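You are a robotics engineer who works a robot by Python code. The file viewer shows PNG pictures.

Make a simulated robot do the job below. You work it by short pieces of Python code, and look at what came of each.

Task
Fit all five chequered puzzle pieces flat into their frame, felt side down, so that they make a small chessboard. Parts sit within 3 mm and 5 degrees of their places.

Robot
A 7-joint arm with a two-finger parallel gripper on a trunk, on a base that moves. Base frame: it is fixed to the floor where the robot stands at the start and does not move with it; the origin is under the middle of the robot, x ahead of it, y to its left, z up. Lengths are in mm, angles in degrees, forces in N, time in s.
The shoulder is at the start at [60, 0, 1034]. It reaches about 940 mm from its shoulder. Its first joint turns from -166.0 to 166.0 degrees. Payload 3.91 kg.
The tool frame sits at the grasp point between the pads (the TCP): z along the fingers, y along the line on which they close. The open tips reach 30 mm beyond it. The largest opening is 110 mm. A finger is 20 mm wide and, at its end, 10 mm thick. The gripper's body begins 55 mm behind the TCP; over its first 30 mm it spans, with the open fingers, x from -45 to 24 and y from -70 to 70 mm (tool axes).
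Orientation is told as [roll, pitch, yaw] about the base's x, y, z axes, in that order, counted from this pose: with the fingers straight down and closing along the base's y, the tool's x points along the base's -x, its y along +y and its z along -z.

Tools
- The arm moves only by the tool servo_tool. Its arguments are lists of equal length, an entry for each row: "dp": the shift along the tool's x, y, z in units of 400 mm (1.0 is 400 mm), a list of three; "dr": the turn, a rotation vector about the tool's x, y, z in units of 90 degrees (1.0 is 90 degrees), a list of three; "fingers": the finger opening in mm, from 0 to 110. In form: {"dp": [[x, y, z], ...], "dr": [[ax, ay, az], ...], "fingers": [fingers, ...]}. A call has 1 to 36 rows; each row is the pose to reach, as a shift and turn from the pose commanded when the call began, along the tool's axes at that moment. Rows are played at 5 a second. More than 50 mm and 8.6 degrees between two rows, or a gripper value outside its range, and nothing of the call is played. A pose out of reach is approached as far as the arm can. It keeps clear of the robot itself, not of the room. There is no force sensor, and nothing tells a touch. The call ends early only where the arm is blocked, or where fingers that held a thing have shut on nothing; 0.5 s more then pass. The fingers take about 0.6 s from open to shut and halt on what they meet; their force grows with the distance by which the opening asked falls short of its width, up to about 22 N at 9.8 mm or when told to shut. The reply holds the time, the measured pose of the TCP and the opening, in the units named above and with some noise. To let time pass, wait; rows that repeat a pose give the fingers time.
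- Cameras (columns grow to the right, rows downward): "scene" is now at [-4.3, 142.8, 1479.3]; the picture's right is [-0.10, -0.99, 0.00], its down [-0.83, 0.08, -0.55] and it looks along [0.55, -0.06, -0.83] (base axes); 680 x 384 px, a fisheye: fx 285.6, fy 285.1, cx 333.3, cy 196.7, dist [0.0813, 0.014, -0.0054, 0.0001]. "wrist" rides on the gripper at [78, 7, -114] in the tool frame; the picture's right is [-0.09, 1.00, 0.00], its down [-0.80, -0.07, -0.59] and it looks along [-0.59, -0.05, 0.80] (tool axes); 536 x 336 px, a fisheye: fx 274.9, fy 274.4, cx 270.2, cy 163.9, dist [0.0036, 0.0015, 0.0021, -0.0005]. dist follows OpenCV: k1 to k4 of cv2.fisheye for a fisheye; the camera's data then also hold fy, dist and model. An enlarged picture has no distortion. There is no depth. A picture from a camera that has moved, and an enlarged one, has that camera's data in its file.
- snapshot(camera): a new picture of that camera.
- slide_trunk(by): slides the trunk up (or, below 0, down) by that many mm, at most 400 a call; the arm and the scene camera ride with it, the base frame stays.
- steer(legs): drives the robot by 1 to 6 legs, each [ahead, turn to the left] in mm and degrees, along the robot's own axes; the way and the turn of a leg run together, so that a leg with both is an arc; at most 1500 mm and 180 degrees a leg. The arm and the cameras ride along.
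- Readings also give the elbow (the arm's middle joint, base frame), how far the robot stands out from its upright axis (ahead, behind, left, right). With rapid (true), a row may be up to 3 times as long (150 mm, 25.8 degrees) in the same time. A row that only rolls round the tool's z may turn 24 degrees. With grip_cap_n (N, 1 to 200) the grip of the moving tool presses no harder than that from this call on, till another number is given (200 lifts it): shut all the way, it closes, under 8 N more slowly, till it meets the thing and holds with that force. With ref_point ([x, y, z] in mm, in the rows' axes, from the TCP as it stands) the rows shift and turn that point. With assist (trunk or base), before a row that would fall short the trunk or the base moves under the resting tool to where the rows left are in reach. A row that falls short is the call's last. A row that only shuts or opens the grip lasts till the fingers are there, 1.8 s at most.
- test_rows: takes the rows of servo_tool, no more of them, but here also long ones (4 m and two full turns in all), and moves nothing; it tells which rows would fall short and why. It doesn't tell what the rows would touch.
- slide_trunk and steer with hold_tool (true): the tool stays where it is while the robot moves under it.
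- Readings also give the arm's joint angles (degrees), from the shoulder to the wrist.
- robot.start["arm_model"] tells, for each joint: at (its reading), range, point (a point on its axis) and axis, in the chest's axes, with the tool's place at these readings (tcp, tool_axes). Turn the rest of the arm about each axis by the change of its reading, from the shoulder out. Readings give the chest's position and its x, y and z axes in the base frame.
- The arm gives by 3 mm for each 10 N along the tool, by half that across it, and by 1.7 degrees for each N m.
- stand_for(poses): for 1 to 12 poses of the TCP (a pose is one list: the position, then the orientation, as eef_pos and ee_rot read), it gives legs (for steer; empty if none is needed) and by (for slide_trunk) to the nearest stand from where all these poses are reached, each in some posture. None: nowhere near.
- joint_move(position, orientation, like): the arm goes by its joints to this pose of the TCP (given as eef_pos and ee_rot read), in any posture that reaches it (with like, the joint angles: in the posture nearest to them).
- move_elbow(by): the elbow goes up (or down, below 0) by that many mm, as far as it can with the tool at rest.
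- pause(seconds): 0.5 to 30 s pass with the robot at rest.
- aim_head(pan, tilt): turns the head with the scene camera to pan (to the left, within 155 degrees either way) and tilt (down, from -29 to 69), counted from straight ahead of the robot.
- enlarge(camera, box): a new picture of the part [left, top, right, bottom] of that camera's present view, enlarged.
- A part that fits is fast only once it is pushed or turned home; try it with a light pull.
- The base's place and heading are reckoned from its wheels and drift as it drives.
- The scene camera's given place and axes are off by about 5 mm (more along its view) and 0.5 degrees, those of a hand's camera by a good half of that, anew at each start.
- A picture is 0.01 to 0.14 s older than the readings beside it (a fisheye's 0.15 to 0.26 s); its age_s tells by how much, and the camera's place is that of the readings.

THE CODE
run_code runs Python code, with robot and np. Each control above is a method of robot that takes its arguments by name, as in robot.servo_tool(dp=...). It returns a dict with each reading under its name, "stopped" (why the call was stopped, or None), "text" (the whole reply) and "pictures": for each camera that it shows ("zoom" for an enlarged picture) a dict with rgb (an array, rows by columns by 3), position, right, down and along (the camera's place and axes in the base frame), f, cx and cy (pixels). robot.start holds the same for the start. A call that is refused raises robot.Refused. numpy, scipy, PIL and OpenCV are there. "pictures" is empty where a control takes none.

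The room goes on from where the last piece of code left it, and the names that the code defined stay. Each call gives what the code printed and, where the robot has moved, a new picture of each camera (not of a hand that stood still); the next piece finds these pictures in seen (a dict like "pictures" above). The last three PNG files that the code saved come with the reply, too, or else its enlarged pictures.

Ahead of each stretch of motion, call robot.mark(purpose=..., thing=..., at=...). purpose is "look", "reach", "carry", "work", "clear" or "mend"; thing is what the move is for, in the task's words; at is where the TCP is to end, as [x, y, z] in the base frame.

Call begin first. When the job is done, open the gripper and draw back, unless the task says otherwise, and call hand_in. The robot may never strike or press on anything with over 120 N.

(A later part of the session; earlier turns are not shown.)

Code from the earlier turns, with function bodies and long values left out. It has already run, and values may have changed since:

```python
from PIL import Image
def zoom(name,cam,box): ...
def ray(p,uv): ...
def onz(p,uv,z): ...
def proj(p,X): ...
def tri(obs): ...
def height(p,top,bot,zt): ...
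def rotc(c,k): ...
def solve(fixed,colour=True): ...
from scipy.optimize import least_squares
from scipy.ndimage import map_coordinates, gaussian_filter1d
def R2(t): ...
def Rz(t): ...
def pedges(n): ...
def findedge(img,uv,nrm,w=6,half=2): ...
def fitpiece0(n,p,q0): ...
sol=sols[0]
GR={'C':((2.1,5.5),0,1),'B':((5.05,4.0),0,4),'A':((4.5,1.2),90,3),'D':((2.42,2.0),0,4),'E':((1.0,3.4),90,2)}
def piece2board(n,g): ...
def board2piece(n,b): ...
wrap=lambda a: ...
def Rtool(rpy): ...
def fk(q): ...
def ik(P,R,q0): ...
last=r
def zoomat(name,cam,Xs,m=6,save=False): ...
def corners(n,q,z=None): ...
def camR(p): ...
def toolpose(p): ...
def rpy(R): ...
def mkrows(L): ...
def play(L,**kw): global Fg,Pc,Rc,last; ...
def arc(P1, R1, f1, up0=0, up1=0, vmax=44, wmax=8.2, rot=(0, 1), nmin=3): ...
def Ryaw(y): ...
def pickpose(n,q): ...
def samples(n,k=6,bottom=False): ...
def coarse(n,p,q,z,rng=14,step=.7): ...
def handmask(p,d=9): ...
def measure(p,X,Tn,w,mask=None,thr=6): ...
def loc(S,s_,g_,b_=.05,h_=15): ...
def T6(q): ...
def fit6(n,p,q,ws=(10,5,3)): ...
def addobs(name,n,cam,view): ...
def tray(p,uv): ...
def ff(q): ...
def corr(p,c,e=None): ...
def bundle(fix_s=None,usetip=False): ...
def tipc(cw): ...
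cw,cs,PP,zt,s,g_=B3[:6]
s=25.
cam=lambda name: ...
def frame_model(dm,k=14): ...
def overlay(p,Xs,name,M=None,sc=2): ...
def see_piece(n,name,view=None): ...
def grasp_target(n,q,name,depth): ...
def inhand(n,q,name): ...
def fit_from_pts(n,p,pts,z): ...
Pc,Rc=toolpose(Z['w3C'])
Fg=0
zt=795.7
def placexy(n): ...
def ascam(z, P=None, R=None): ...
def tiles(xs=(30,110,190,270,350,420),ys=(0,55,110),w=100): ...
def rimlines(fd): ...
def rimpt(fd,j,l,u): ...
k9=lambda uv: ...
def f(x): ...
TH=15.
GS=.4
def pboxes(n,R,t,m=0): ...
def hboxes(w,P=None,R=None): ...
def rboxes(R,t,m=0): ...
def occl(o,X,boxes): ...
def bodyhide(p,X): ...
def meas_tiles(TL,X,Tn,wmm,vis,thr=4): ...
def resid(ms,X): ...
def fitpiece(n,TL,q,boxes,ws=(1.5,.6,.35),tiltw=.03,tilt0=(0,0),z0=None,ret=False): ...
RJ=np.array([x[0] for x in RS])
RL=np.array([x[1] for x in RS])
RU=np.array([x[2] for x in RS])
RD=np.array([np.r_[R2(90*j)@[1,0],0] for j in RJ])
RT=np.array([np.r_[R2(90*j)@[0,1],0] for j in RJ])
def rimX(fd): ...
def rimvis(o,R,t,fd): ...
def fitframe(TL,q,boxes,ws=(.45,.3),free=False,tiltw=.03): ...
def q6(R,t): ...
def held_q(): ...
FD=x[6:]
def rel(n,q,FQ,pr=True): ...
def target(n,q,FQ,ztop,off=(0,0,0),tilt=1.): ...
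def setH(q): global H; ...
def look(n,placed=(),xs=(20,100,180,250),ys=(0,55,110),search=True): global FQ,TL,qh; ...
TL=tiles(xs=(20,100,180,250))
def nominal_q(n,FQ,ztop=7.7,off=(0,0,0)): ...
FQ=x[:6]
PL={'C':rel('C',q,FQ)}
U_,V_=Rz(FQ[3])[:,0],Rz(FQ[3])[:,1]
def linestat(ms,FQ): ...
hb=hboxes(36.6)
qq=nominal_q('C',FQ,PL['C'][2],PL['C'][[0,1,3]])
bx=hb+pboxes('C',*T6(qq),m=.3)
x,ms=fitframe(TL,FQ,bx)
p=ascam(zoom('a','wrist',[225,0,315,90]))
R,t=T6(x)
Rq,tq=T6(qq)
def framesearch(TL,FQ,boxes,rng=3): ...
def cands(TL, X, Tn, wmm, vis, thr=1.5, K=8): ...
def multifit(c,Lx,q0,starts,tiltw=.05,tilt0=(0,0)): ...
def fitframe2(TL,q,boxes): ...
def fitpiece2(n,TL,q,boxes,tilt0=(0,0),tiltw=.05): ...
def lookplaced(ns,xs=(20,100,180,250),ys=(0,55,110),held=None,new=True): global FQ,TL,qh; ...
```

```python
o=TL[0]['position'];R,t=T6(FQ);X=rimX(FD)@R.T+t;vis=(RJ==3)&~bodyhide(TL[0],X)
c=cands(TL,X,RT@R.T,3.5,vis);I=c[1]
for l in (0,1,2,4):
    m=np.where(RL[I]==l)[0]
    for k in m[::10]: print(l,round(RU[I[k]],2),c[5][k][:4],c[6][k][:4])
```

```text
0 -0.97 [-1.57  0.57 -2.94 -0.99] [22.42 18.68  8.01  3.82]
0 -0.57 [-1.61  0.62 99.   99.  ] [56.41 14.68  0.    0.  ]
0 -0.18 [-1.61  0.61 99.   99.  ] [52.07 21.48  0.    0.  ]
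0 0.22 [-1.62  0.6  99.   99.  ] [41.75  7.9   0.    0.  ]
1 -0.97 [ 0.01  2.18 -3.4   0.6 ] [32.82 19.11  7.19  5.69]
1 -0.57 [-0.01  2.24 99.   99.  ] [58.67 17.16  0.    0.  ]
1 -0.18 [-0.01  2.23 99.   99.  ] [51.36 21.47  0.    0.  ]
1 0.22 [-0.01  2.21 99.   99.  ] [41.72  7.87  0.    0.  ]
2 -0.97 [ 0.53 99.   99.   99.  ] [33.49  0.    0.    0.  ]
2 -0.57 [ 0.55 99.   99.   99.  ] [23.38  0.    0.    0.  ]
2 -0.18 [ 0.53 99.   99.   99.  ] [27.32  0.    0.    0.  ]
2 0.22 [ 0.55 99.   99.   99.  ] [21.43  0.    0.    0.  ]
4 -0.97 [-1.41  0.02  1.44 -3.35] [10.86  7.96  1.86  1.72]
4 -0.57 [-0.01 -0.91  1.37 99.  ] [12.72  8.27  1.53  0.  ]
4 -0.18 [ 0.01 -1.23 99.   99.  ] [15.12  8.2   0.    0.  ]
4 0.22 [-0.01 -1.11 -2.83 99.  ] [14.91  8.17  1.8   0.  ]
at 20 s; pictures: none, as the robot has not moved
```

```python
CV=1.65
def rimlines(fd):
    a,b,c,dp=fd;return [(a+c,0),(a,-CV),(b-c,0),(b,-CV),(a,-dp)]
def rimvis(o,R,t,fd):
    v=(o-t)@R-rimX(fd);k=(v*RD).sum(1)/v[:,2];kk=fd[2]/CV
    return np.select([RL==0,RL==1,RL==2,RL==3,RL==4],[(k<.5*kk)|(k>1.05*kk),k<.5*kk,(k>-.5*kk)|(k<-1.05*kk),((k>-.5*kk)&(k<0))|(k>.1),k<-.15],False)
q=FQ.copy();q[2]+=.7;FD0=FD.copy();FD=FD+[0,0,0,.7]
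bx=hboxes(36.6)+pboxes('C',*T6(nominal_q('C',FQ,8.4,PL['C'][[0,1,3]])),m=.6)
R,t=T6(q);X=rimX(FD)@R.T+t;vis=rimvis(o,R,t,FD)&~occl(o,X,bx)&~bodyhide(TL[0],X)
p0,I,U0,N,dep,C,A=cands(TL,X,RT@R.T,2,vis)
def f(x):
    global CV
    CV=x[10];R,t=T6(x);pr=((proj(p0,rimX(x[6:10])[I]@R.T+t)-U0)*N).sum(1)*dep;E=C-pr[:,None];return np.r_[E[np.arange(len(I)),np.abs(E).argmin(1)],np.repeat((x[6]+x[7]-166),20)]
r=least_squares(f,np.r_[q,FD,1.65],loss='cauchy',f_scale=.08);x=r.x;print(x);e=r.fun[:len(I)]
print([(j,l,int(m.sum()),float(np.median(e[m]).round(2))) for j in range(4) for l in range(5) for m in [(RJ[I]==j)&(RL[I]==l)] if m.any()])
FD=x[6:10];CV=x[10];qC=nominal_q('C',FQ,PL['C'][2],PL['C'][[0,1,3]]);FQ=x[:6];PL['C']=rel('C',qC,FQ)
```

```text
[730.9  303.42 797.79 -64.37   0.06  -0.06  75.12  90.88   1.04   7.84   1.58]
[(1, 0, 34, 0.0), (1, 2, 15, 0.02), (1, 3, 16, -0.01), (2, 0, 50, -0.0), (2, 1, 33, -0.0), (2, 2, 50, 0.0), (3, 0, 33, 0.01), (3, 1, 34, -0.0), (3, 2, 32, -0.01), (3, 4, 36, 0.0)]
 rel C du,dv,top above rim,yaw,tilts [ 0.09  0.54  7.52 -0.06 -0.14  0.02]
at 20 s; pictures: none, as the robot has not moved
```

```python
ZTOP=7.5
def chain(pre,*a,**k):
    global Pc,Rc,Fg
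    sv=Pc,Rc,Fg;Pc,Rc,Fg=pre[-1];L=arc(*a,**k);Pc,Rc,Fg=sv;return pre+L
def see(n,z0=None):
    global TL
    p=ascam(robot.snapshot(camera='wrist')['pictures']['wrist']);U=proj(p,corners(n,PP[n]))
    z=ascam(robot.enlarge(camera='wrist',box=[int(max(0,U[:,0].min()-12)),int(max(0,U[:,1].min()-12)),int(min(536,U[:,0].max()+12)),int(min(200,U[:,1].max()+12))])['pictures']['zoom'])
    q,sc=coarse(n,z,PP[n],zt,rng=5,step=.5);q,o,e=fit6(n,z,np.array([q[0],q[1],zt,q[2],0,0]));print(' coarse',round(sc,2),q,e.round(2));Image.fromarray(z['rgb']).save('a.png')
    TL=tiles(xs=range(int(max(0,U[:,0].min()-15)),int(min(500,U[:,0].max())),70))
    q=fitpiece2(n,TL,q,hboxes(last['grip_width']));R,t=T6(q)
    print(' grip point in tool',Rc.T@(R@np.r_[board2piece(n,GR[n][0])*s,0]+t-Pc),'yaw',wrap(q[3]-90*sol[n][0]+GR[n][1]-rpy(Rc)[2]).round(2));return q
def gtarget(n,q,zh):
    R,t=T6(q);return R@np.r_[board2piece(n,GR[n][0])*s,0]+t+[0,0,zh],Ryaw(q[3]-90*sol[n][0]+GR[n][1])
pk,y=pickpose('B',PP['B']);print(pk,y)
L=chain([(Pc-V_*3+[0,0,2],Rc,36),(Pc-V_*4+[0,0,16],Rc,36)],[*pk,838],Ryaw(y),110,up0=70,up1=70,rot=(.05,.9));print(len(L),robot.test_rows(**mkrows(L))['text'])
robot.mark(purpose='reach',thing='notched puzzle piece',at=[*map(float,pk),820])
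play(L);robot.pause(seconds=.5);q=see('B')
```

```text
[533.08 158.45] 103.0118931966523
25 every row is in reach
t 25.5 stopped None | cmd [533.08 158.45 838.  ] [  0.     0.   103.01] | cam [532.45 157.88 837.09] [ -0.14   0.02 102.94] | eef [533.9, 158.4, 838.5] [0.0, 0.0, 102.9] grip 108.7 
 q [-13.2, 29.0, 12.6, 128.2, -15.2, 24.2, -64.7] [-479.0, 131.0]
 coarse 0.99 [479.66 169.25 794.88 -76.78   0.36   0.17] 0.14
 fit B [479.57 169.51 794.41 -76.91   0.08  -0.14] score 112 next 96 of 168
 grip point in tool [ 0.86 -0.39 43.47] yaw 0.08
at 26 s; pictures: scene, wrist, a.png
```

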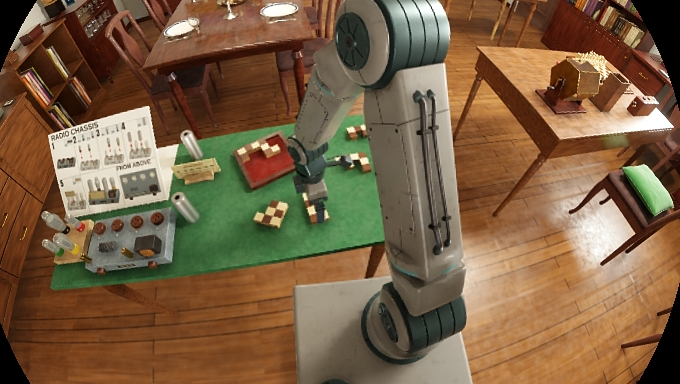

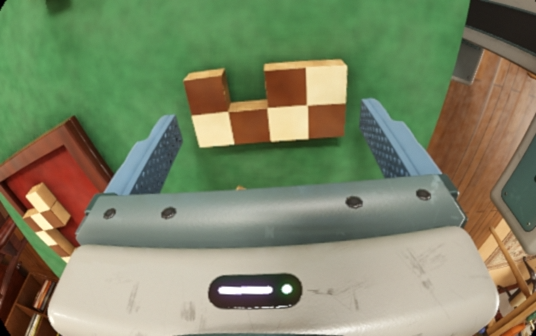

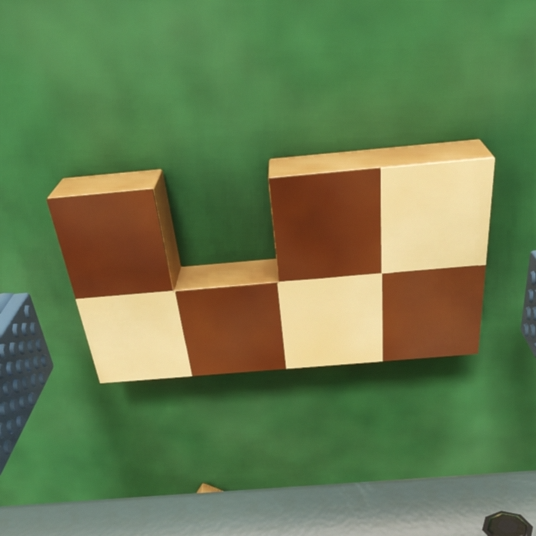

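```python
PP['B']=q[[0,1,3]]
P1,R1=gtarget('B',q,24.6)
play([(Pc*.5+P1*.5,R1,110),(Pc*.1+P1*.9,R1,110),(P1,R1,110)])
play([(P1,R1,86)]);robot.pause(seconds=.5);q=see('B');setH(q)
```

```text
t 27.0 stopped None | cmd [533.65 157.7  819.13] [  0.     0.   103.09] | cam [533.95 157.78 818.81] [ -0.07  -0.   102.98] | eef [535.1, 158.1, 819.1] [0.0, 0.1, 102.8] grip 108.7 
 q [-14.4, 31.9, 11.2, 128.0, -16.5, 21.5, -63.5] [-479.0, 131.0]
t 27.5 stopped None | cmd [533.65 157.7  819.13] [  0.     0.   103.09] | cam [533.96 157.85 818.89] [ -0.07   0.01 102.98] | eef [535.2, 158.3, 819.2] [0.0, 0.1, 102.8] grip 98.6 
 q [-14.4, 31.9, 11.2, 128.0, -16.5, 21.5, -63.5] [-479.0, 131.0]
 coarse 0.98 [479.81 168.4  795.75 -76.63   0.34   0.18] 0.18
 fit B [479.8  168.33 795.8  -76.58   0.19   0.19] score 101 next 97 of 151
 grip point in tool [ 0.91 -0.1  23.55] yaw 0.34
at 28 s; pictures: scene, wrist, a.png
```

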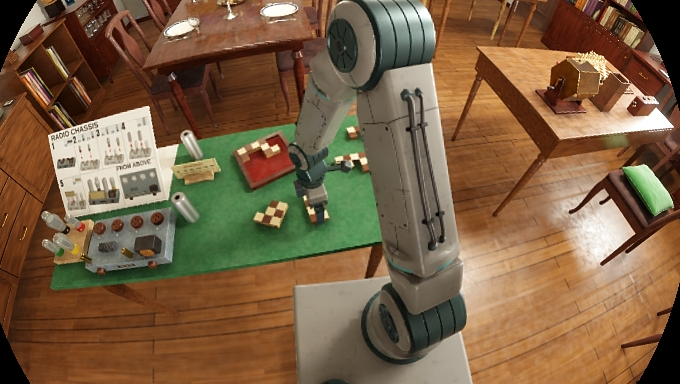

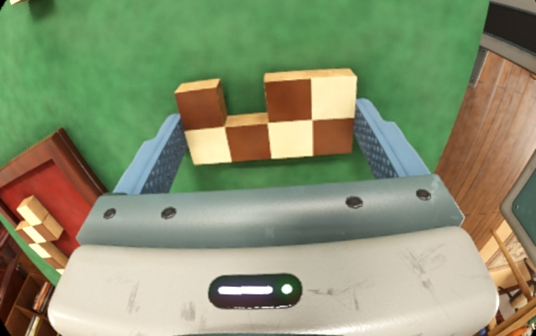

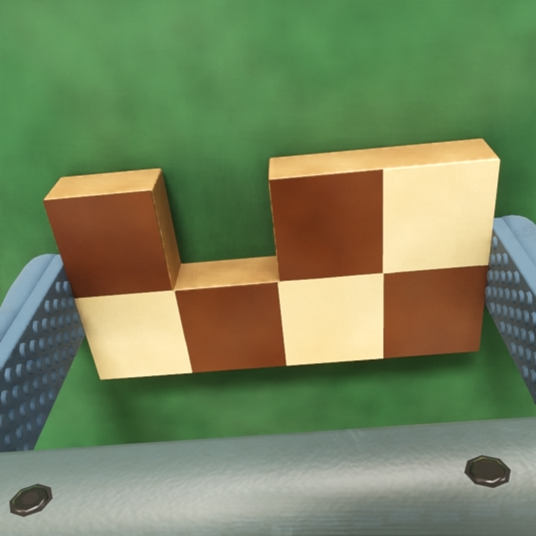

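```python
TH=15.3
flat=lambda F:np.r_[F[:4],0,0]
P1,R1=target('B',q,flat(FQ),28,tilt=0)
L=arc(P1,R1,86,up0=90,up1=60,rot=(.1,.88));print(len(L),rpy(R1),robot.test_rows(**mkrows(L))['text'])
robot.mark(purpose='carry',thing='notched puzzle piece',at=(P1-[0,0,20]).tolist())
play(L);robot.pause(seconds=.5)
lookplaced('C',xs=(60,130,200,270,340),held='B');z=zoom('a','wrist',[100,0,420,200])
```

```text
24 [  0.    0.  -64.7] every row is in reach
t 33.4 stopped None | cmd [776.08 267.24 849.34] [  0.    0.  -64.7] | cam [777.63 267.86 849.25] [ -0.08  -0.32 -64.58] | eef [777.2, 268.0, 848.4] [0.1, -0.2, -64.6] grip 98.6 
 q [-37.2, 59.4, -25.6, 65.6, 25.1, 60.2, 75.0] [-479.0, 131.0]
 fit B [831.04 267.96 825.52 115.5    0.3    0.17] score 123 next 98 of 151
 search [-0.34 -0.16  0.22  0.05  0.31  0.22]
 frame [730.52 303.24 797.72 -64.16   0.16   0.03] score 137 next 134 of 153 [(1, 0, 1, 1), (1, 4, 1, 1), (3, 0, 38, 38), (3, 1, 38, 38), (3, 2, 36, 36), (3, 4, 39, 39)]
 fit C [809.85 312.77 805.27 115.63   0.18   0.06] score 73 next 52 of 93
 rel C du,dv,top above rim,yaw,tilts [ 0.93  0.73  7.6  -0.21 -0.02  0.03]
 rel B du,dv,top above rim,yaw,tilts [ 0.19  0.26 28.09 -0.33 -0.06  0.19]
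a 349.8 290.3 381.3 (536, 536, 3) [749.8 341.7 962.9] [ 0.21 -0.56 -0.8 ] 1.27 times; it has an f, cx and cy of its own
at 34 s; pictures: scene, wrist, a.png
```

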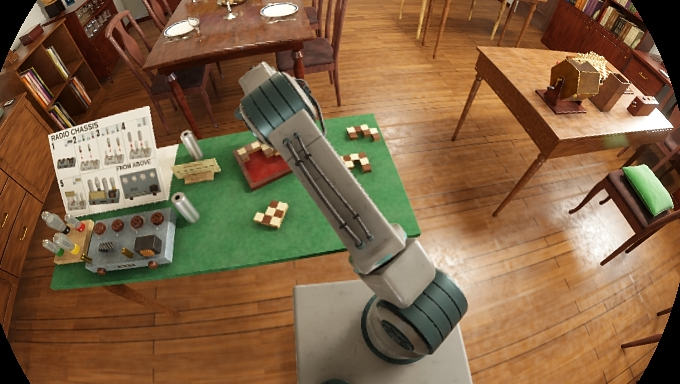

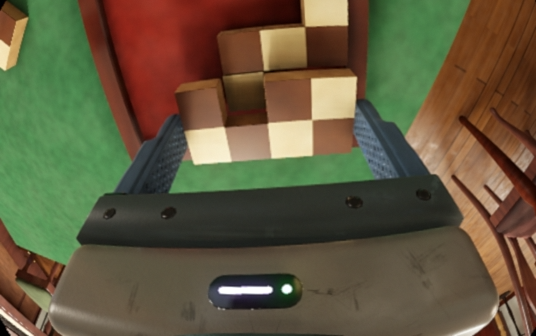

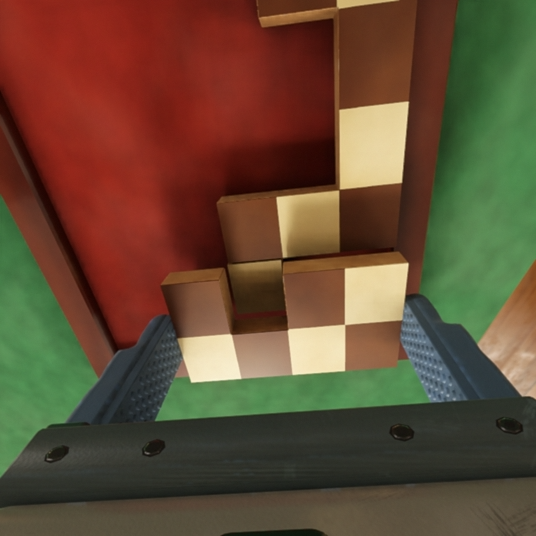

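```python
PL['C']=np.array([.09,.53,7.5,-.04,0,0])
def rimvis(o,R,t,fd):
    v=(o-t)@R-rimX(fd);k=(v*RD).sum(1)/v[:,2];kk=fd[2]/CV
    return np.select([RL==0,RL==1,RL==2,RL==3,RL==4],[(k<.5*kk)|(k>kk),k<kk,(k>-.5*kk)|(k<-kk),((k>-kk)&(k<0))|(k>.1),k<-.15],False)
CUBE={(4,3):1};CB=np.array([0,0,7.5])
def bodies():
    F0=np.zeros(6);return [(n,*T6(nominal_q(n,F0,7.5,PL[n][[0,1,3]]))) for n in PL]+[(CUBE,np.eye(3),CB+[-75,-75,0])]
def fitboard(TL,q,hb,search=True):
    o=TL[0]['position'];R,t=T6(q);bx=hb+sum([pboxes(n,R@Rn,R@tn+t,m=.6) for n,Rn,tn in bodies()],[])
    if search: q=framesearch(TL,q,bx);R,t=T6(q)
    Lx=[rimX(FD)];Tn=[RT];X=Lx[0]@R.T+t;vis=[rimvis(o,R,t,FD)&~occl(o,X,bx)&~bodyhide(TL[0],X)];lab=[['r%d'%j for j in RJ]]
    for n,Rn,tn in bodies():
        S=samples(n,8);Lc=loc(S,s,GS,.02)@Rn.T+tn;X=Lc@R.T+t;D=np.c_[S['D'],np.zeros(len(X))]
        side=((o-X)*(D@(R@Rn).T)).sum(1)/(o[2]-X[:,2])*TH
        vis.append(~occl(o,X,hb)&~bodyhide(TL[0],X)&~(S['out']&(side>0)&(side<1.)));Lx.append(Lc);Tn.append(D[:,[1,0,2]]@Rn.T);lab.append([n if isinstance(n,str) else '#']*len(X))
    Lx,Tn,vis,lab=map(np.concatenate,(Lx,Tn,vis,lab))
    c=cands(TL,Lx@R.T+t,Tn@R.T,2.4,vis);a=(-1.2,-.6,0,.6,1.2)
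    q,sc,alt,e,I=multifit(c,Lx,q,[[x,y,z,w,0,0] for x in a for y in a for z in (-1.4,-.5,.5,1.4) for w in (-.15,.15)])
    print(' board',q,'score',round(sc),'next',round(alt),{str(k):(int((np.abs(e[lab[I]==k])<.08).sum()),int((lab[I]==k).sum())) for k in sorted(set(lab[I]))});return q
def look(held=None,check='',xs=(60,130,200,270,340),ys=(0,55,110),new=True):
    global TL,FQ,qh
    if new: TL=tiles(xs=xs,ys=ys)
    hb=hboxes(last['grip_width'])
    if held:
        q0=held_q();qh=fitpiece2(held,TL,q0,hb,tilt0=q0[4:6]);print(' slip',qh-q0);hb=hb+pboxes(held,*T6(qh),m=.6);setH(qh)
    FQ=fitboard(TL,FQ,hb+sum([pboxes(n,*T6(nominal_q(n,FQ,7.5)),m=1) for n in check if n not in PL],[]));out={}
    for n in check:
        q=fitpiece2(n,TL,nominal_q(n,FQ,7.5,PL[n][[0,1,3]] if n in PL else np.zeros(3)),hb,tilt0=FQ[4:6],tiltw=.2)
        if q is not None: out[n]=rel(n,q,FQ)
    if held: out[held]=rel(held,qh,FQ)
    return out
o_=look('B','C',new=False)
R,t=T6(FQ);S=samples(CUBE,4);X=(loc(S,s,GS)+CB+[-75,-75,0])@R.T+t
c=cands(TL,X,np.c_[S['D'][:,::-1],np.zeros(len(X))]@R.T,1.5,np.ones(len(X),bool));print(np.c_[S['D'][c[1]],c[5][:,:2],c[6][:,:2]])
p=ascam(zoom('a','wrist',[205,50,295,140]));p['rgb']=(255*(p['rgb']/255.)**.6).astype(np.uint8);overlay(p,X,'a')
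```

```text
fit B [831.04 267.96 825.52 115.5    0.3    0.17] score 123 next 98 of 151
 slip [ 0.08 -0.28 -0.49 -0.13  0.45  0.4 ]
 search [ 0.03  0.02  0.29 -0.15  0.21  0.13]
 board [730.91 302.71 797.83 -64.32   0.36   0.18] score 224 next 204 {'#': (1, 24), 'C': (83, 93), 'r0': (1, 1), 'r1': (23, 23), 'r3': (151, 151)}
 fit C [809.85 312.77 805.22 115.64   0.35   0.17] score 72 next 47 of 91
 rel C du,dv,top above rim,yaw,tilts [ 0.07  0.53  7.57 -0.04  0.   -0.01]
 rel B du,dv,top above rim,yaw,tilts [-0.65  0.26 28.21 -0.17 -0.01 -0.06]
[[ 1.    0.    0.09 99.    9.8   0.  ]
 [ 1.    0.    0.1  99.    8.83  0.  ]
 [ 1.    0.    0.11 99.    9.44  0.  ]
 [ 1.    0.    0.12 99.    9.51  0.  ]
 [ 0.    1.    0.14 -0.43 53.46 49.92]
 [ 0.    1.    0.08 -0.22 61.51 25.89]
 [ 0.    1.    0.12 -0.2  62.95 17.87]
 [ 0.    1.    0.16 -0.17 63.13 14.66]
 [-1.    0.   -0.16  0.76 46.27 37.17]
 [-1.    0.   -0.17  0.74 67.52 57.07]
 [-1.    0.   -0.18  0.73 66.69 56.88]
 [-1.    0.   -0.19  0.72 66.56 54.1 ]
 [ 0.   -1.   -0.11 99.   37.02  0.  ]
 [ 0.   -1.   -0.12 99.   28.71  0.  ]
 [ 0.   -1.   -0.13 99.   20.94  0.  ]
 [ 0.   -1.   -0.1  99.    8.27  0.  ]]
a 1482.1 387.0 665.4 (536, 536, 3) [749.8 341.7 962.9] [ 0.21 -0.56 -0.8 ] 5.39 times; it has an f, cx and cy of its own
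at 34 s; pictures: a.png
```

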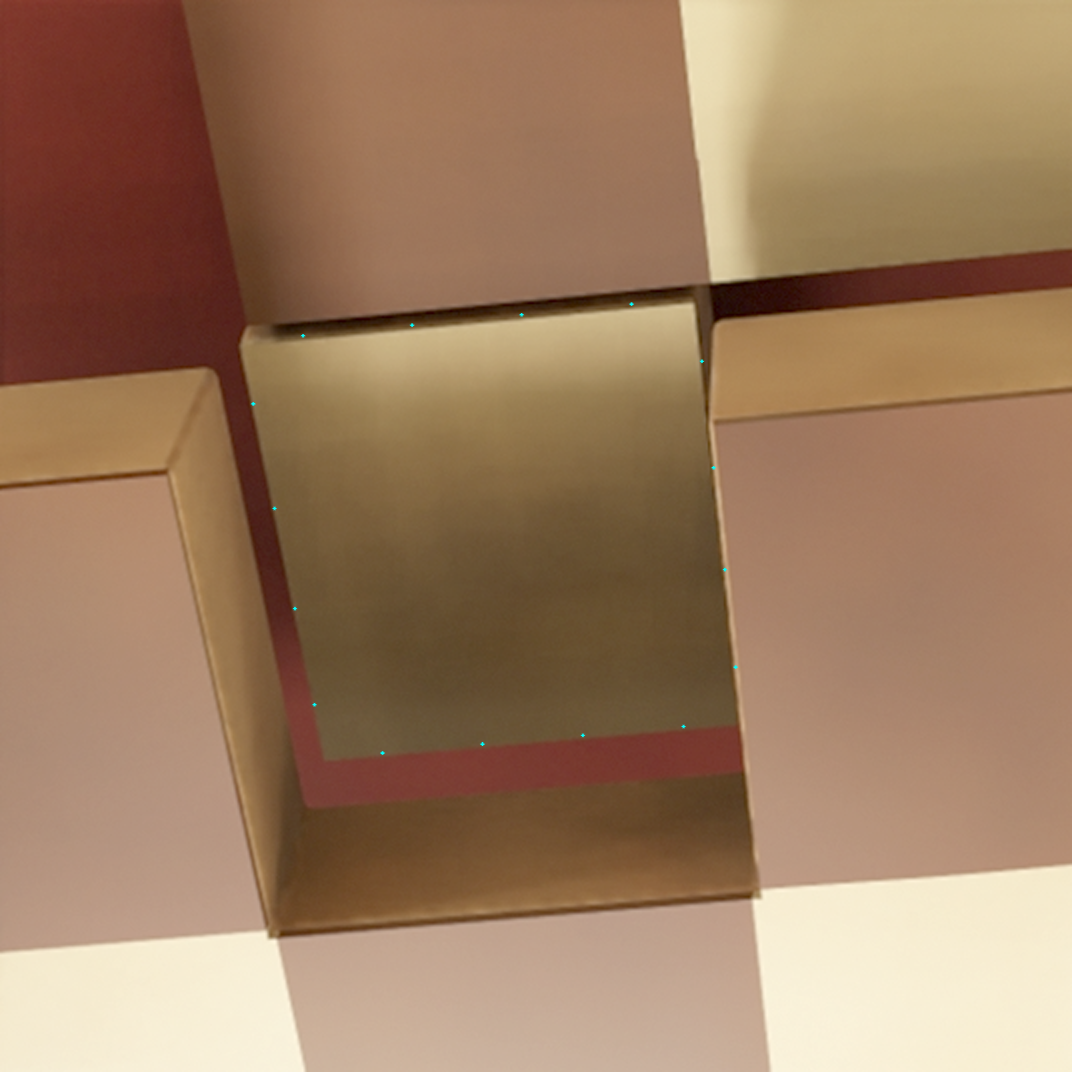

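```python
P1,R1=target('B',qh,FQ,19,off=(-.03,.08,0),tilt=0);dz=np.array([0,0,1.])
play([(P1+6*dz,R1,86),(P1+3.5*dz,R1,86),(P1,R1,86)]);robot.pause(seconds=.5)
o_=look('B','C')
```

```text
t 34.9 stopped None | cmd [776.17 266.67 840.12] [  0.     0.   -64.53] | cam [777.45 265.68 839.78] [  0.02  -0.43 -64.54] | eef [777.2, 268.0, 839.8] [0.1, -0.3, -64.6] grip 98.6 
 q [-37.0, 60.0, -25.4, 65.8, 25.3, 59.3, 74.8] [-479.0, 131.0]
 fit B [831.12 267.56 816.3  115.67   0.34   0.19] score 118 next 89 of 151
 slip [-0.    0.01 -0.   -0.    0.04  0.02]
 search [-0.3   0.66  0.31  0.14  0.04  0.03]
 board [730.7  303.41 797.98 -64.16   0.38   0.18] score 220 next 201 {'#': (0, 24), 'C': (85, 93), 'r0': (3, 3), 'r1': (17, 19), 'r3': (150, 151)}
 fit C [809.61 313.72 805.39 115.82   0.42   0.19] score 77 next 52 of 93
 rel C du,dv,top above rim,yaw,tilts [ 0.05  0.52  7.62 -0.01  0.    0.04]
 rel B du,dv,top above rim,yaw,tilts [ 0.75 -0.18 18.88 -0.16 -0.03 -0.03]
at 35 s; pictures: scene, wrist, 258_zoom.png, 259_zoom.png, 260_zoom.png
```

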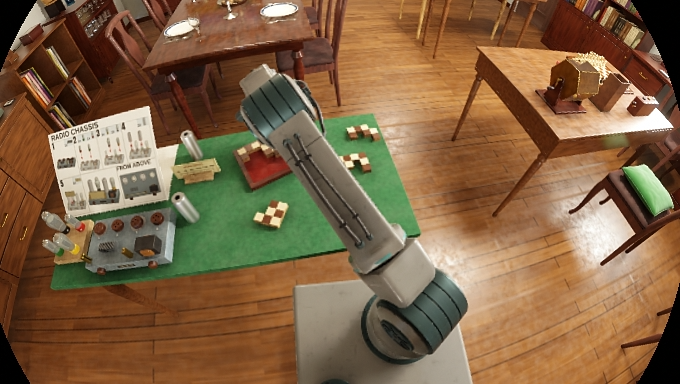

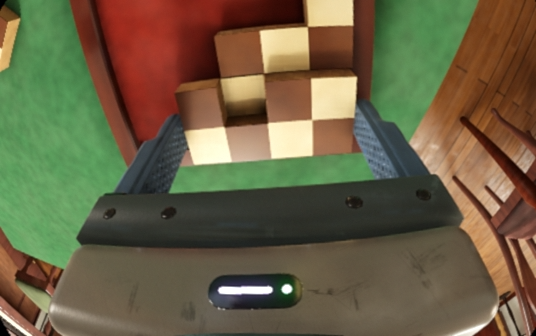

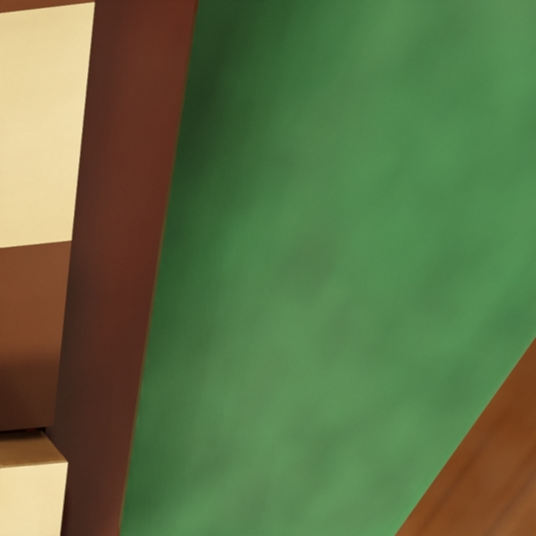

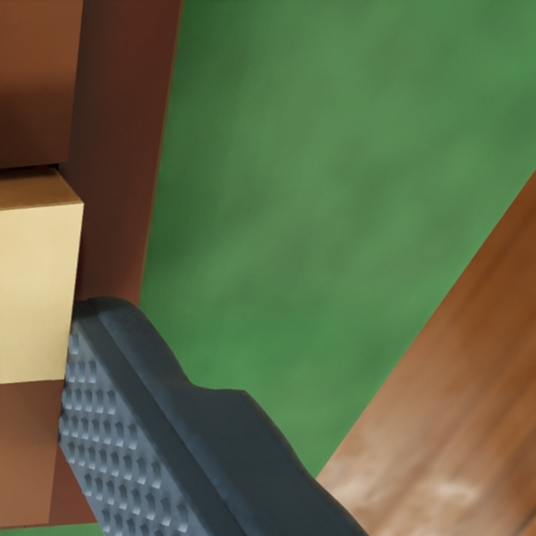

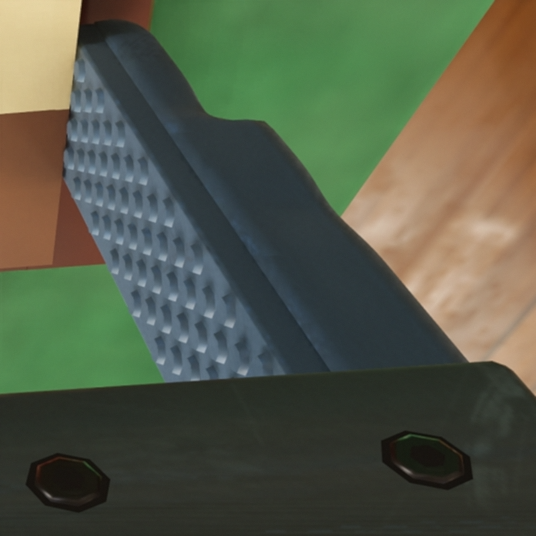

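```python
P1,R1=target('B',qh,FQ,7.6,off=(.3,.1,-.08),tilt=0)
play([(P1+8*dz,R1,86),(P1+3*dz,R1,86),(P1,R1,86)]);robot.pause(seconds=.5)
o_=look('B','C');z=zoom('a','wrist',[150,20,390,190])
```

```text
t 36.1 stopped None | cmd [776.18 267.27 828.85] [  0.     0.   -64.45] | cam [776.94 267.22 828.23] [ -0.07  -0.31 -64.49] | eef [776.7, 266.5, 829.9] [0.1, -0.2, -64.6] grip 98.6 
 q [-36.9, 60.9, -25.0, 65.9, 25.5, 58.3, 74.6] [-479.0, 131.0]
 fit B [831.14 268.24 805.   115.75   0.3    0.2 ] score 123 next 91 of 144
 slip [ 0.   -0.01 -0.02 -0.01 -0.05  0.01]
 search [ 0.1   0.01 -0.19 -0.01 -0.08  0.18]
 board [730.78 303.56 797.63 -64.13   0.33   0.25] score 242 next 196 {'#': (0, 24), 'C': (81, 93), 'r0': (35, 35), 'r1': (19, 19), 'r3': (143, 144)}
 fit C [809.69 313.96 805.02 115.9    0.4    0.22] score 78 next 51 of 93
 rel C du,dv,top above rim,yaw,tilts [0.01 0.5  7.7  0.04 0.06 0.04]
 rel B du,dv,top above rim,yaw,tilts [ 0.41 -0.06  7.97 -0.12  0.03 -0.05]
a 517.1 268.3 402.4 (536, 536, 3) [749.  340.9 941.8] [ 0.21 -0.56 -0.8 ] 1.88 times; it has an f, cx and cy of its own
at 37 s; pictures: scene, wrist, a.png
```

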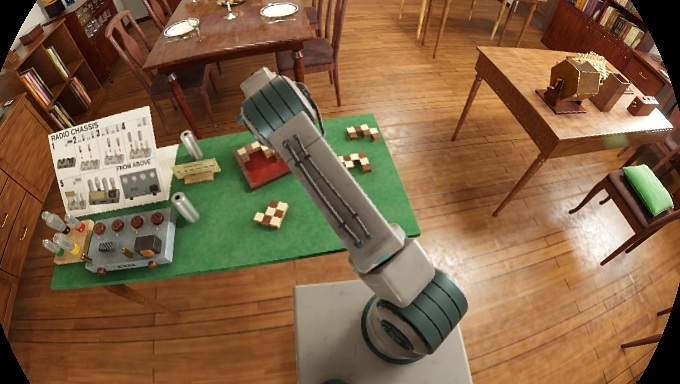

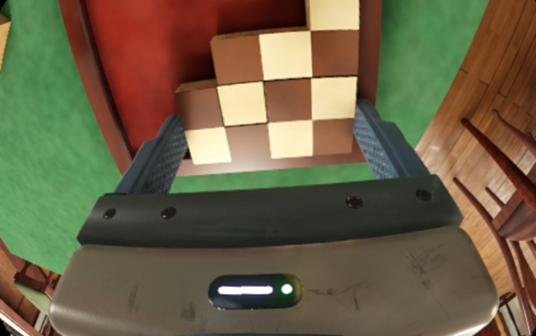

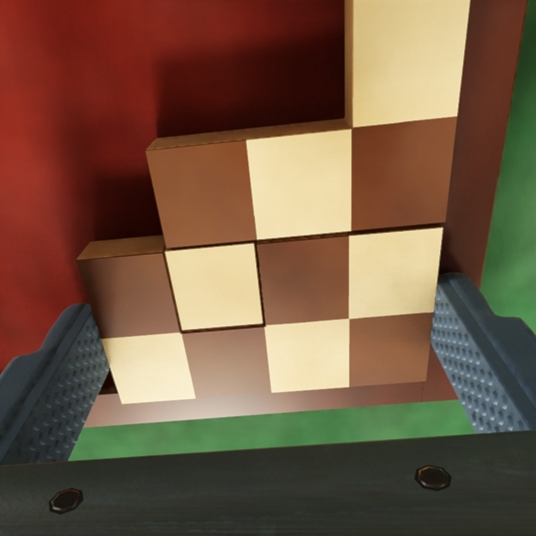

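```python
PL['B']=o_['B']
robot.mark(purpose='clear',thing='notched puzzle piece',at=(Pc+16*dz).tolist())
play([(Pc,Rc,108)])
pk,y=pickpose('A',PP['A']);print(pk,y)
L=chain([(Pc+5*dz,Rc,108),(Pc+20*dz,Rc,108)],[*pk,838],Ryaw(y),92,up0=50,up1=60,rot=(.05,.9));print(len(L),robot.test_rows(**mkrows(L))['text'])
robot.mark(purpose='reach',thing='block-shaped puzzle piece',at=[*map(float,pk),820])
play(L);robot.pause(seconds=.5);q=see('A')
```

```text
t 37.4 stopped None | cmd [776.18 267.27 828.85] [  0.     0.   -64.45] | cam [777.07 267.36 827.82] [ -0.05  -0.3  -64.5 ] | eef [776.9, 266.7, 829.5] [0.2, -0.2, -64.6] grip 107.8 
 q [-36.8, 61.0, -25.0, 65.9, 25.5, 58.2, 74.6] [-479.0, 131.0]
[523.22 277.85] 68.5893836830154
21 every row is in reach
t 42.1 stopped None | cmd [523.22 277.85 838.  ] [ 0.    0.   68.59] | cam [523.33 278.45 836.72] [ 0.   -0.24 68.8 ] | eef [524.0, 278.7, 838.4] [0.0, -0.1, 68.8] grip 92.6 
 q [-34.7, 33.3, 4.9, 117.9, -5.4, 28.9, -25.2] [-479.0, 131.0]
 coarse 1.0 [ 504.49  332.81  795.31 -111.61   -0.08    0.05] 0.21
 fit A [ 504.61  333.03  794.72 -111.59   -0.36    0.24] score 120 next 0 of 152
 grip point in tool [ 0.53  0.12 43.01] yaw -0.18
at 43 s; pictures: scene, wrist, a.png
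```

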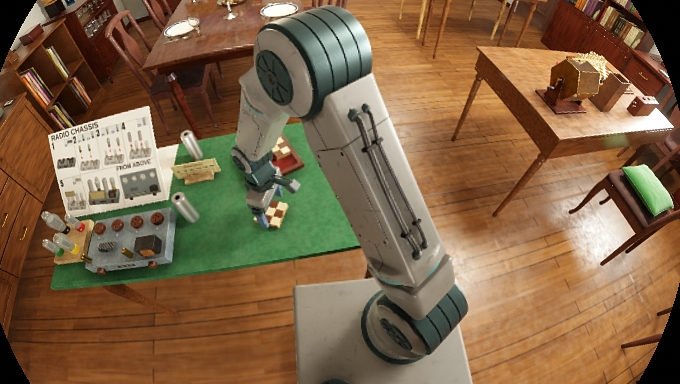

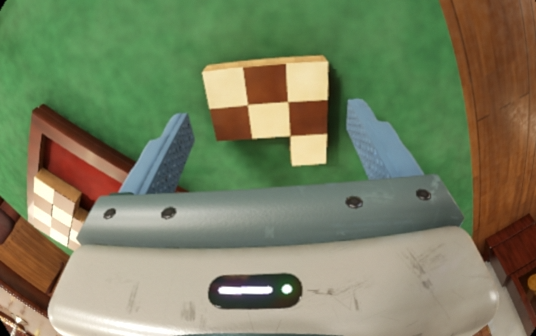

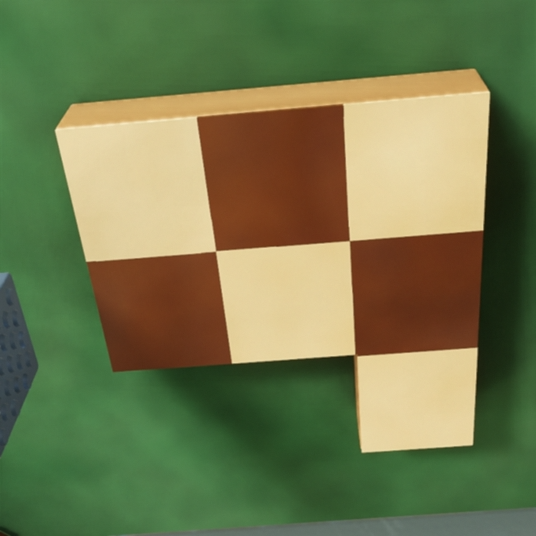

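```python
PP['A']=q[[0,1,3]]
P1,R1=gtarget('A',q,25.2)
play([(Pc*.5+P1*.5,R1,88),(Pc*.1+P1*.9,R1,84),(P1,R1,84)])
play([(P1,R1,61)]);robot.pause(seconds=.5);q=see('A');setH(q)
```

```text
t 43.4 stopped None | cmd [522.92 277.39 820.19] [ 0.    0.   68.41] | cam [524.23 278.39 820.48] [-0.09 -0.2  68.44] | eef [524.6, 278.0, 819.1] [-0.1, -0.1, 68.4] grip 83.6 
 q [-35.0, 35.6, 4.5, 117.8, -5.7, 26.8, -24.6] [-479.0, 131.0]
t 44.0 stopped None | cmd [522.92 277.39 820.19] [ 0.    0.   68.41] | cam [524.21 278.47 820.26] [-0.09 -0.18 68.44] | eef [524.6, 278.0, 818.9] [-0.1, 0.0, 68.4] grip 73.6 
 q [-35.0, 35.7, 4.5, 117.8, -5.7, 26.7, -24.6] [-479.0, 131.0]
 coarse 0.93 [ 504.34  332.01  795.38 -111.53   -0.08   -0.08] 0.22
 fit A [ 504.29  332.24  795.1  -111.41   -0.22    0.17] score 98 next 74 of 125
 grip point in tool [ 0.74 -0.14 24.93] yaw 0.18
at 45 s; pictures: scene, wrist, a.png
```

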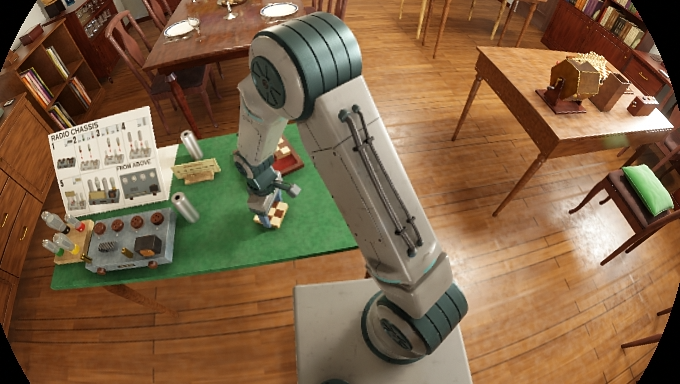

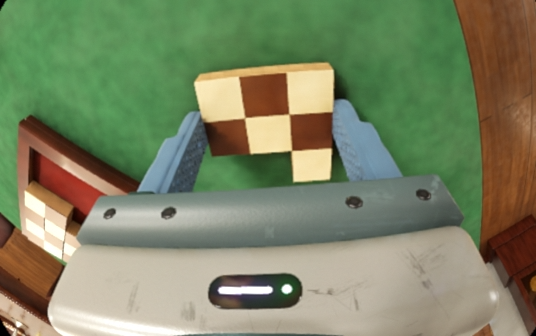

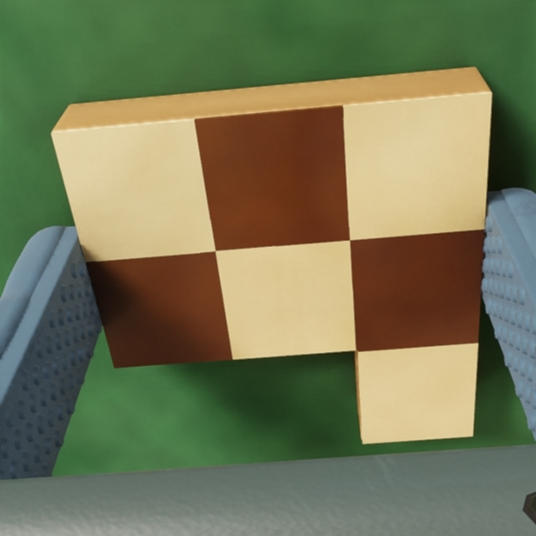

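```python
FM=np.array([730.75,303.25,797.8,-64.28,0,0]);FQ=FM.copy()
P1,R1=target('A',q,FM,28,tilt=0)
L=arc(P1,R1,61,up0=75,up1=45,rot=(.1,.85),vmax=38);print(len(L),rpy(R1),robot.test_rows(**mkrows(L))['text'])
robot.mark(purpose='carry',thing='block-shaped puzzle piece',at=(P1-[0,0,20]).tolist())
play(L);robot.pause(seconds=.5)
o_=look('A','BC',xs=(140,210,280,350,420));z=zoom('a','wrist',[130,0,450,200])
```

```text
9 [ 0.    0.   25.54] every row is in reach
t 46.8 stopped None | cmd [707.09 250.38 850.73] [ 0.    0.   25.54] | cam [707.37 252.41 850.53] [-0.06  0.2  25.65] | eef [707.9, 250.9, 850.6] [-0.1, 0.2, 25.6] grip 73.6 
 q [-29.2, 47.0, -5.9, 86.0, 5.8, 47.5, -4.3] [-479.0, 131.0]
 fit A [ 730.73  303.22  825.54 -154.31   -0.12    0.5 ] score 102 next 83 of 125
 slip [-0.02 -0.03 -0.1  -0.03 -0.07  0.23]
 search [ 1.72 -0.54 -0.52 -0.04 -0.17  0.08]
 board [731.15 301.89 797.11 -64.29   0.     0.12] score 176 next 167 {'#': (5, 18), 'B': (29, 38), 'r0': (18, 20), 'r2': (101, 106), 'r3': (54, 154)}
 fit B [831.99 266.53 804.41 115.52  -0.     0.13] score 24 next 23 of 36
 rel B du,dv,top above rim,yaw,tilts [ 0.43  0.59  7.51 -0.19 -0.01  0.  ]
 rel A du,dv,top above rim,yaw,tilts [-1.43  0.14 28.7  -0.02 -0.4   0.06]
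a 347.5 224.3 383.2 (536, 536, 3) [634.4 224.7 965. ] [ 0.55  0.21 -0.81] 1.26 times; it has an f, cx and cy of its own
at 47 s; pictures: scene, wrist, a.png
```

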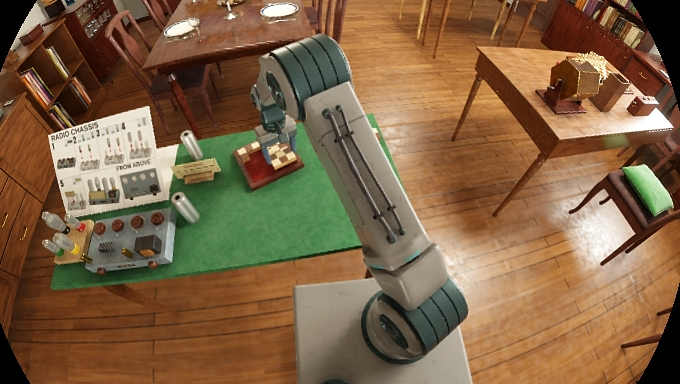

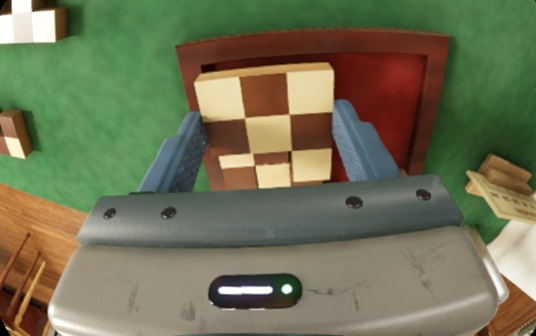

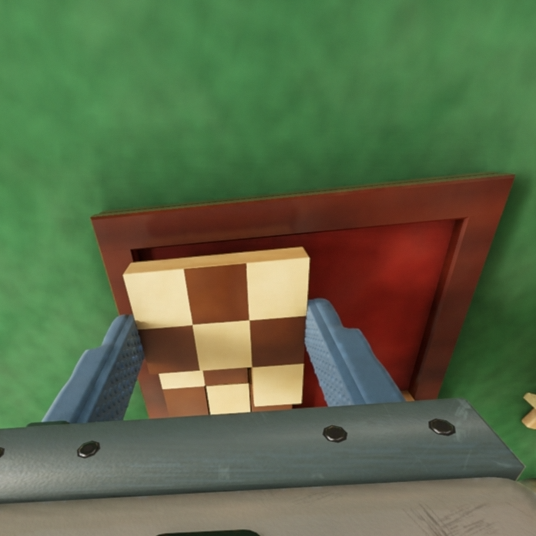

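```python
def show(box,name,held=None):
    p=ascam(robot.enlarge(camera='wrist',box=box)['pictures']['zoom']);p['rgb']=(255*(p['rgb']/255.)**.6).astype(np.uint8);R,t=T6(FQ)
    X=[rimX(FD)[RL<4]@R.T+t]+[(loc(samples(n,5),s,GS,.02)@Rn.T+tn)@R.T+t for n,Rn,tn in bodies()]
    M=None
    if held: Rq,tq=T6(qh);M=proj(p,loc(samples(held,4,True),s,GS,.02,TH)@Rq.T+tq)
    overlay(p,np.concatenate(X),name,M)
hb=hboxes(73.6)+pboxes('A',*T6(qh),m=.6)
for dv in (-1,0,1):
    q=FQ.copy();q[:3]+=V_*dv;q=fitboard(TL,q,hb,search=False);rel('A',qh,q)
show([170,25,260,115],'a','A');show([205,125,305,195],'b','A')
```

```text
board [730.59 301.63 797.13 -64.29  -0.     0.09] score 285 next 260 {'#': (6, 20), 'B': (18, 34), 'r0': (19, 22), 'r2': (104, 109), 'r3': (187, 200)}
 rel A du,dv,top above rim,yaw,tilts [-1.41  0.76 28.69 -0.02 -0.43  0.07]
 board [730.59 301.63 797.15 -64.29  -0.     0.08] score 283 next 260 {'#': (6, 20), 'B': (19, 36), 'r0': (19, 21), 'r2': (101, 108), 'r3': (187, 200)}
 rel A du,dv,top above rim,yaw,tilts [-1.41  0.77 28.68 -0.02 -0.43  0.07]
 board [730.59 301.63 797.14 -64.3   -0.02   0.08] score 280 next 257 {'#': (5, 18), 'B': (19, 35), 'r0': (17, 19), 'r2': (101, 106), 'r3': (192, 199)}
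 rel A du,dv,top above rim,yaw,tilts [-1.39  0.77 28.67 -0.02 -0.43  0.09]
at 47 s; pictures: a.png, b.png
```

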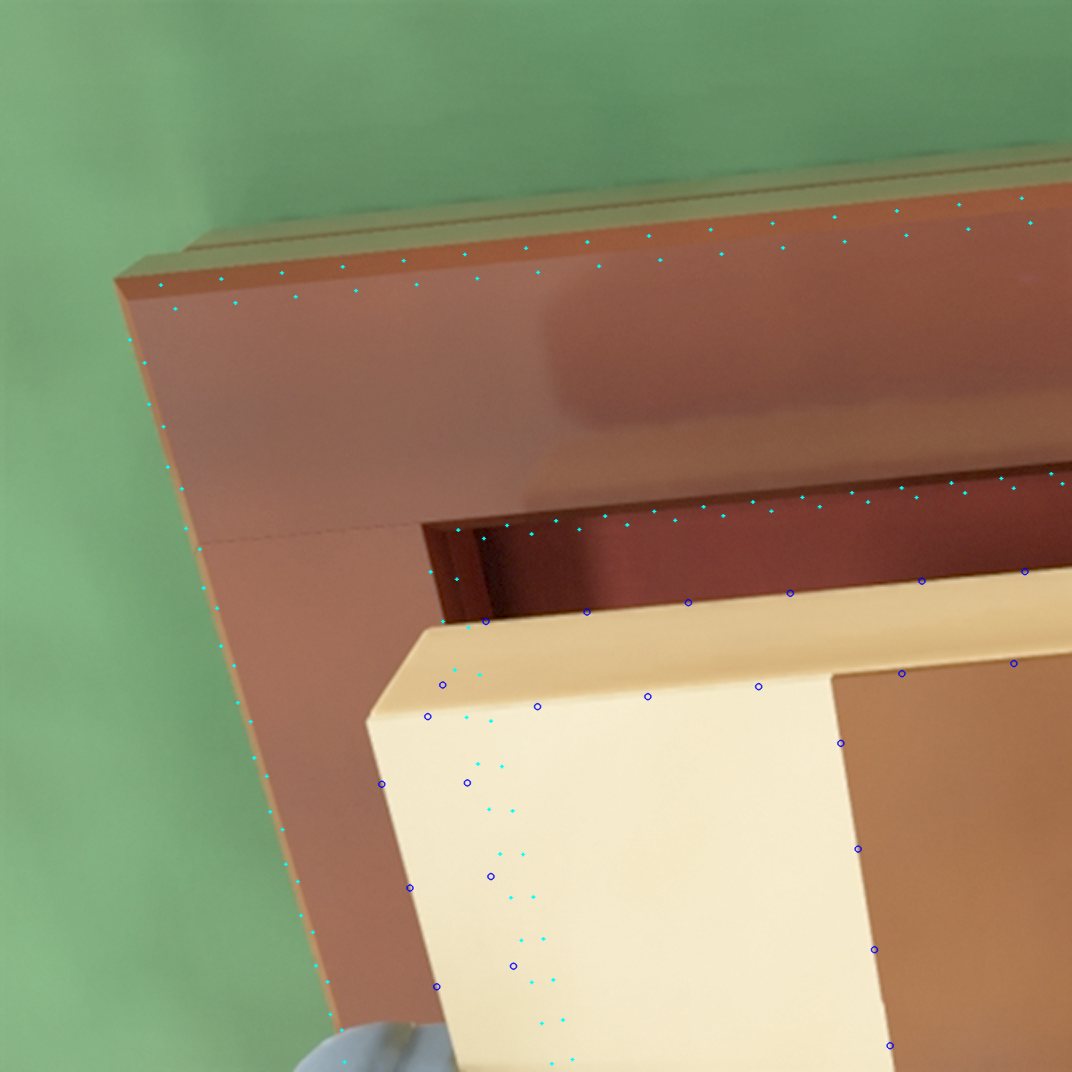

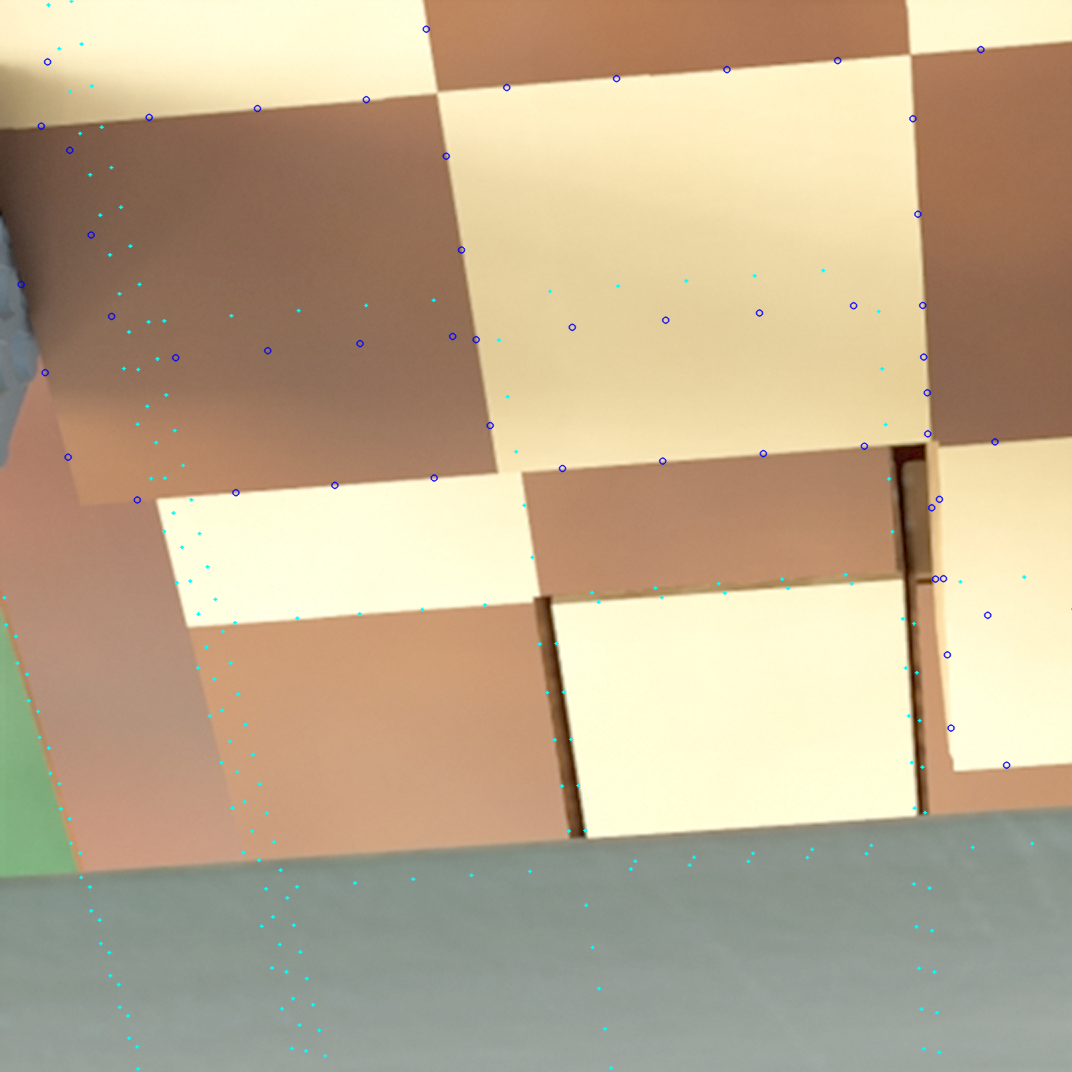

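```python
_fitboard=fitboard
import io,contextlib,re
def fitboard(TL,q,hb,search=True):
    def one(q,se):
        b=io.StringIO()
        with contextlib.redirect_stdout(b): r=_fitboard(TL,q,hb,se)
        t=b.getvalue().strip().split('\n')[-1];return int(re.search(r'score (\d+)',t).group(1)),r,t
    res=[one(q,True),one(q,False)];b=max(res,key=lambda r:r[0])[1]
    res+=[one(b+np.r_[d,0,0,0],False) for d in (U_,-U_,V_,-V_)];b=max(res,key=lambda r:r[0])[1]
    sc,q,t=one(b,False);print('',t,[r[0] for r in res]);return q
PL['B'][1]=.45
o_=look('A','B',new=False)
P1,R1=target('A',qh,FQ,19,off=(0,0,0),tilt=.7)
play([(P1+6.5*dz,R1,61),(P1+4*dz,R1,61),(P1,R1,61)]);robot.pause(seconds=.5)
XS=(140,210,280,350,420);o_=look('A','B',xs=XS);z=zoom('a','wrist',[150,20,390,190])
```

```text
fit A [ 730.73  303.22  825.53 -154.31   -0.12    0.51] score 102 next 83 of 125
 slip [-0.  0. -0.  0. -0.  0.]
 board [730.59 301.63 797.16 -64.3   -0.01   0.07] score 292 next 253 {'#': (6, 20), 'B': (27, 36), 'r0': (19, 21), 'r2': (104, 109), 'r3': (186, 200)} [171, 289, 290, 294, 290, 289]
 fit B [832.01 266.53 804.45 115.52  -0.01   0.08] score 24 next 23 of 36
 rel B du,dv,top above rim,yaw,tilts [ 0.45  1.23  7.42 -0.19 -0.01  0.  ]
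 rel A du,dv,top above rim,yaw,tilts [-1.4   0.77 28.67 -0.02 -0.45  0.09]
t 48.1 stopped None | cmd [706.85 248.75 841.06] [-0.06 -0.31 25.56] | cam [706.83 249.26 841.11] [-0.42 -0.27 25.63] | eef [708.1, 249.4, 841.0] [-0.4, -0.1, 25.6] grip 73.6 
 q [-29.2, 47.6, -5.9, 86.7, 5.7, 45.7, -4.3] [-479.0, 131.0]
 fit A [ 730.61  301.63  816.08 -154.3    -0.02    0.24] score 104 next 81 of 125
 slip [-0.   -0.    0.01 -0.    0.02  0.03]
 board [730.4  302.21 797.08 -64.29   0.1    0.22] score 273 next 242 {'#': (2, 10), 'B': (28, 32), 'r0': (15, 15), 'r2': (104, 109), 'r3': (184, 200)} [148, 279, 280, 279, 271, 281]
 fit B [830.91 266.81 804.38 115.59   0.11   0.24] score 26 next 22 of 32
 rel B du,dv,top above rim,yaw,tilts [ 0.37  0.24  7.77 -0.12 -0.01  0.01]
 rel A du,dv,top above rim,yaw,tilts [ 0.54 -0.11 19.13 -0.01 -0.07 -0.11]
a 517.1 268.3 402.4 (536, 536, 3) [632.9 221.7 954.7] [ 0.56  0.2  -0.8 ] 1.88 times; it has an f, cx and cy of its own
at 49 s; pictures: scene, wrist, a.png
```

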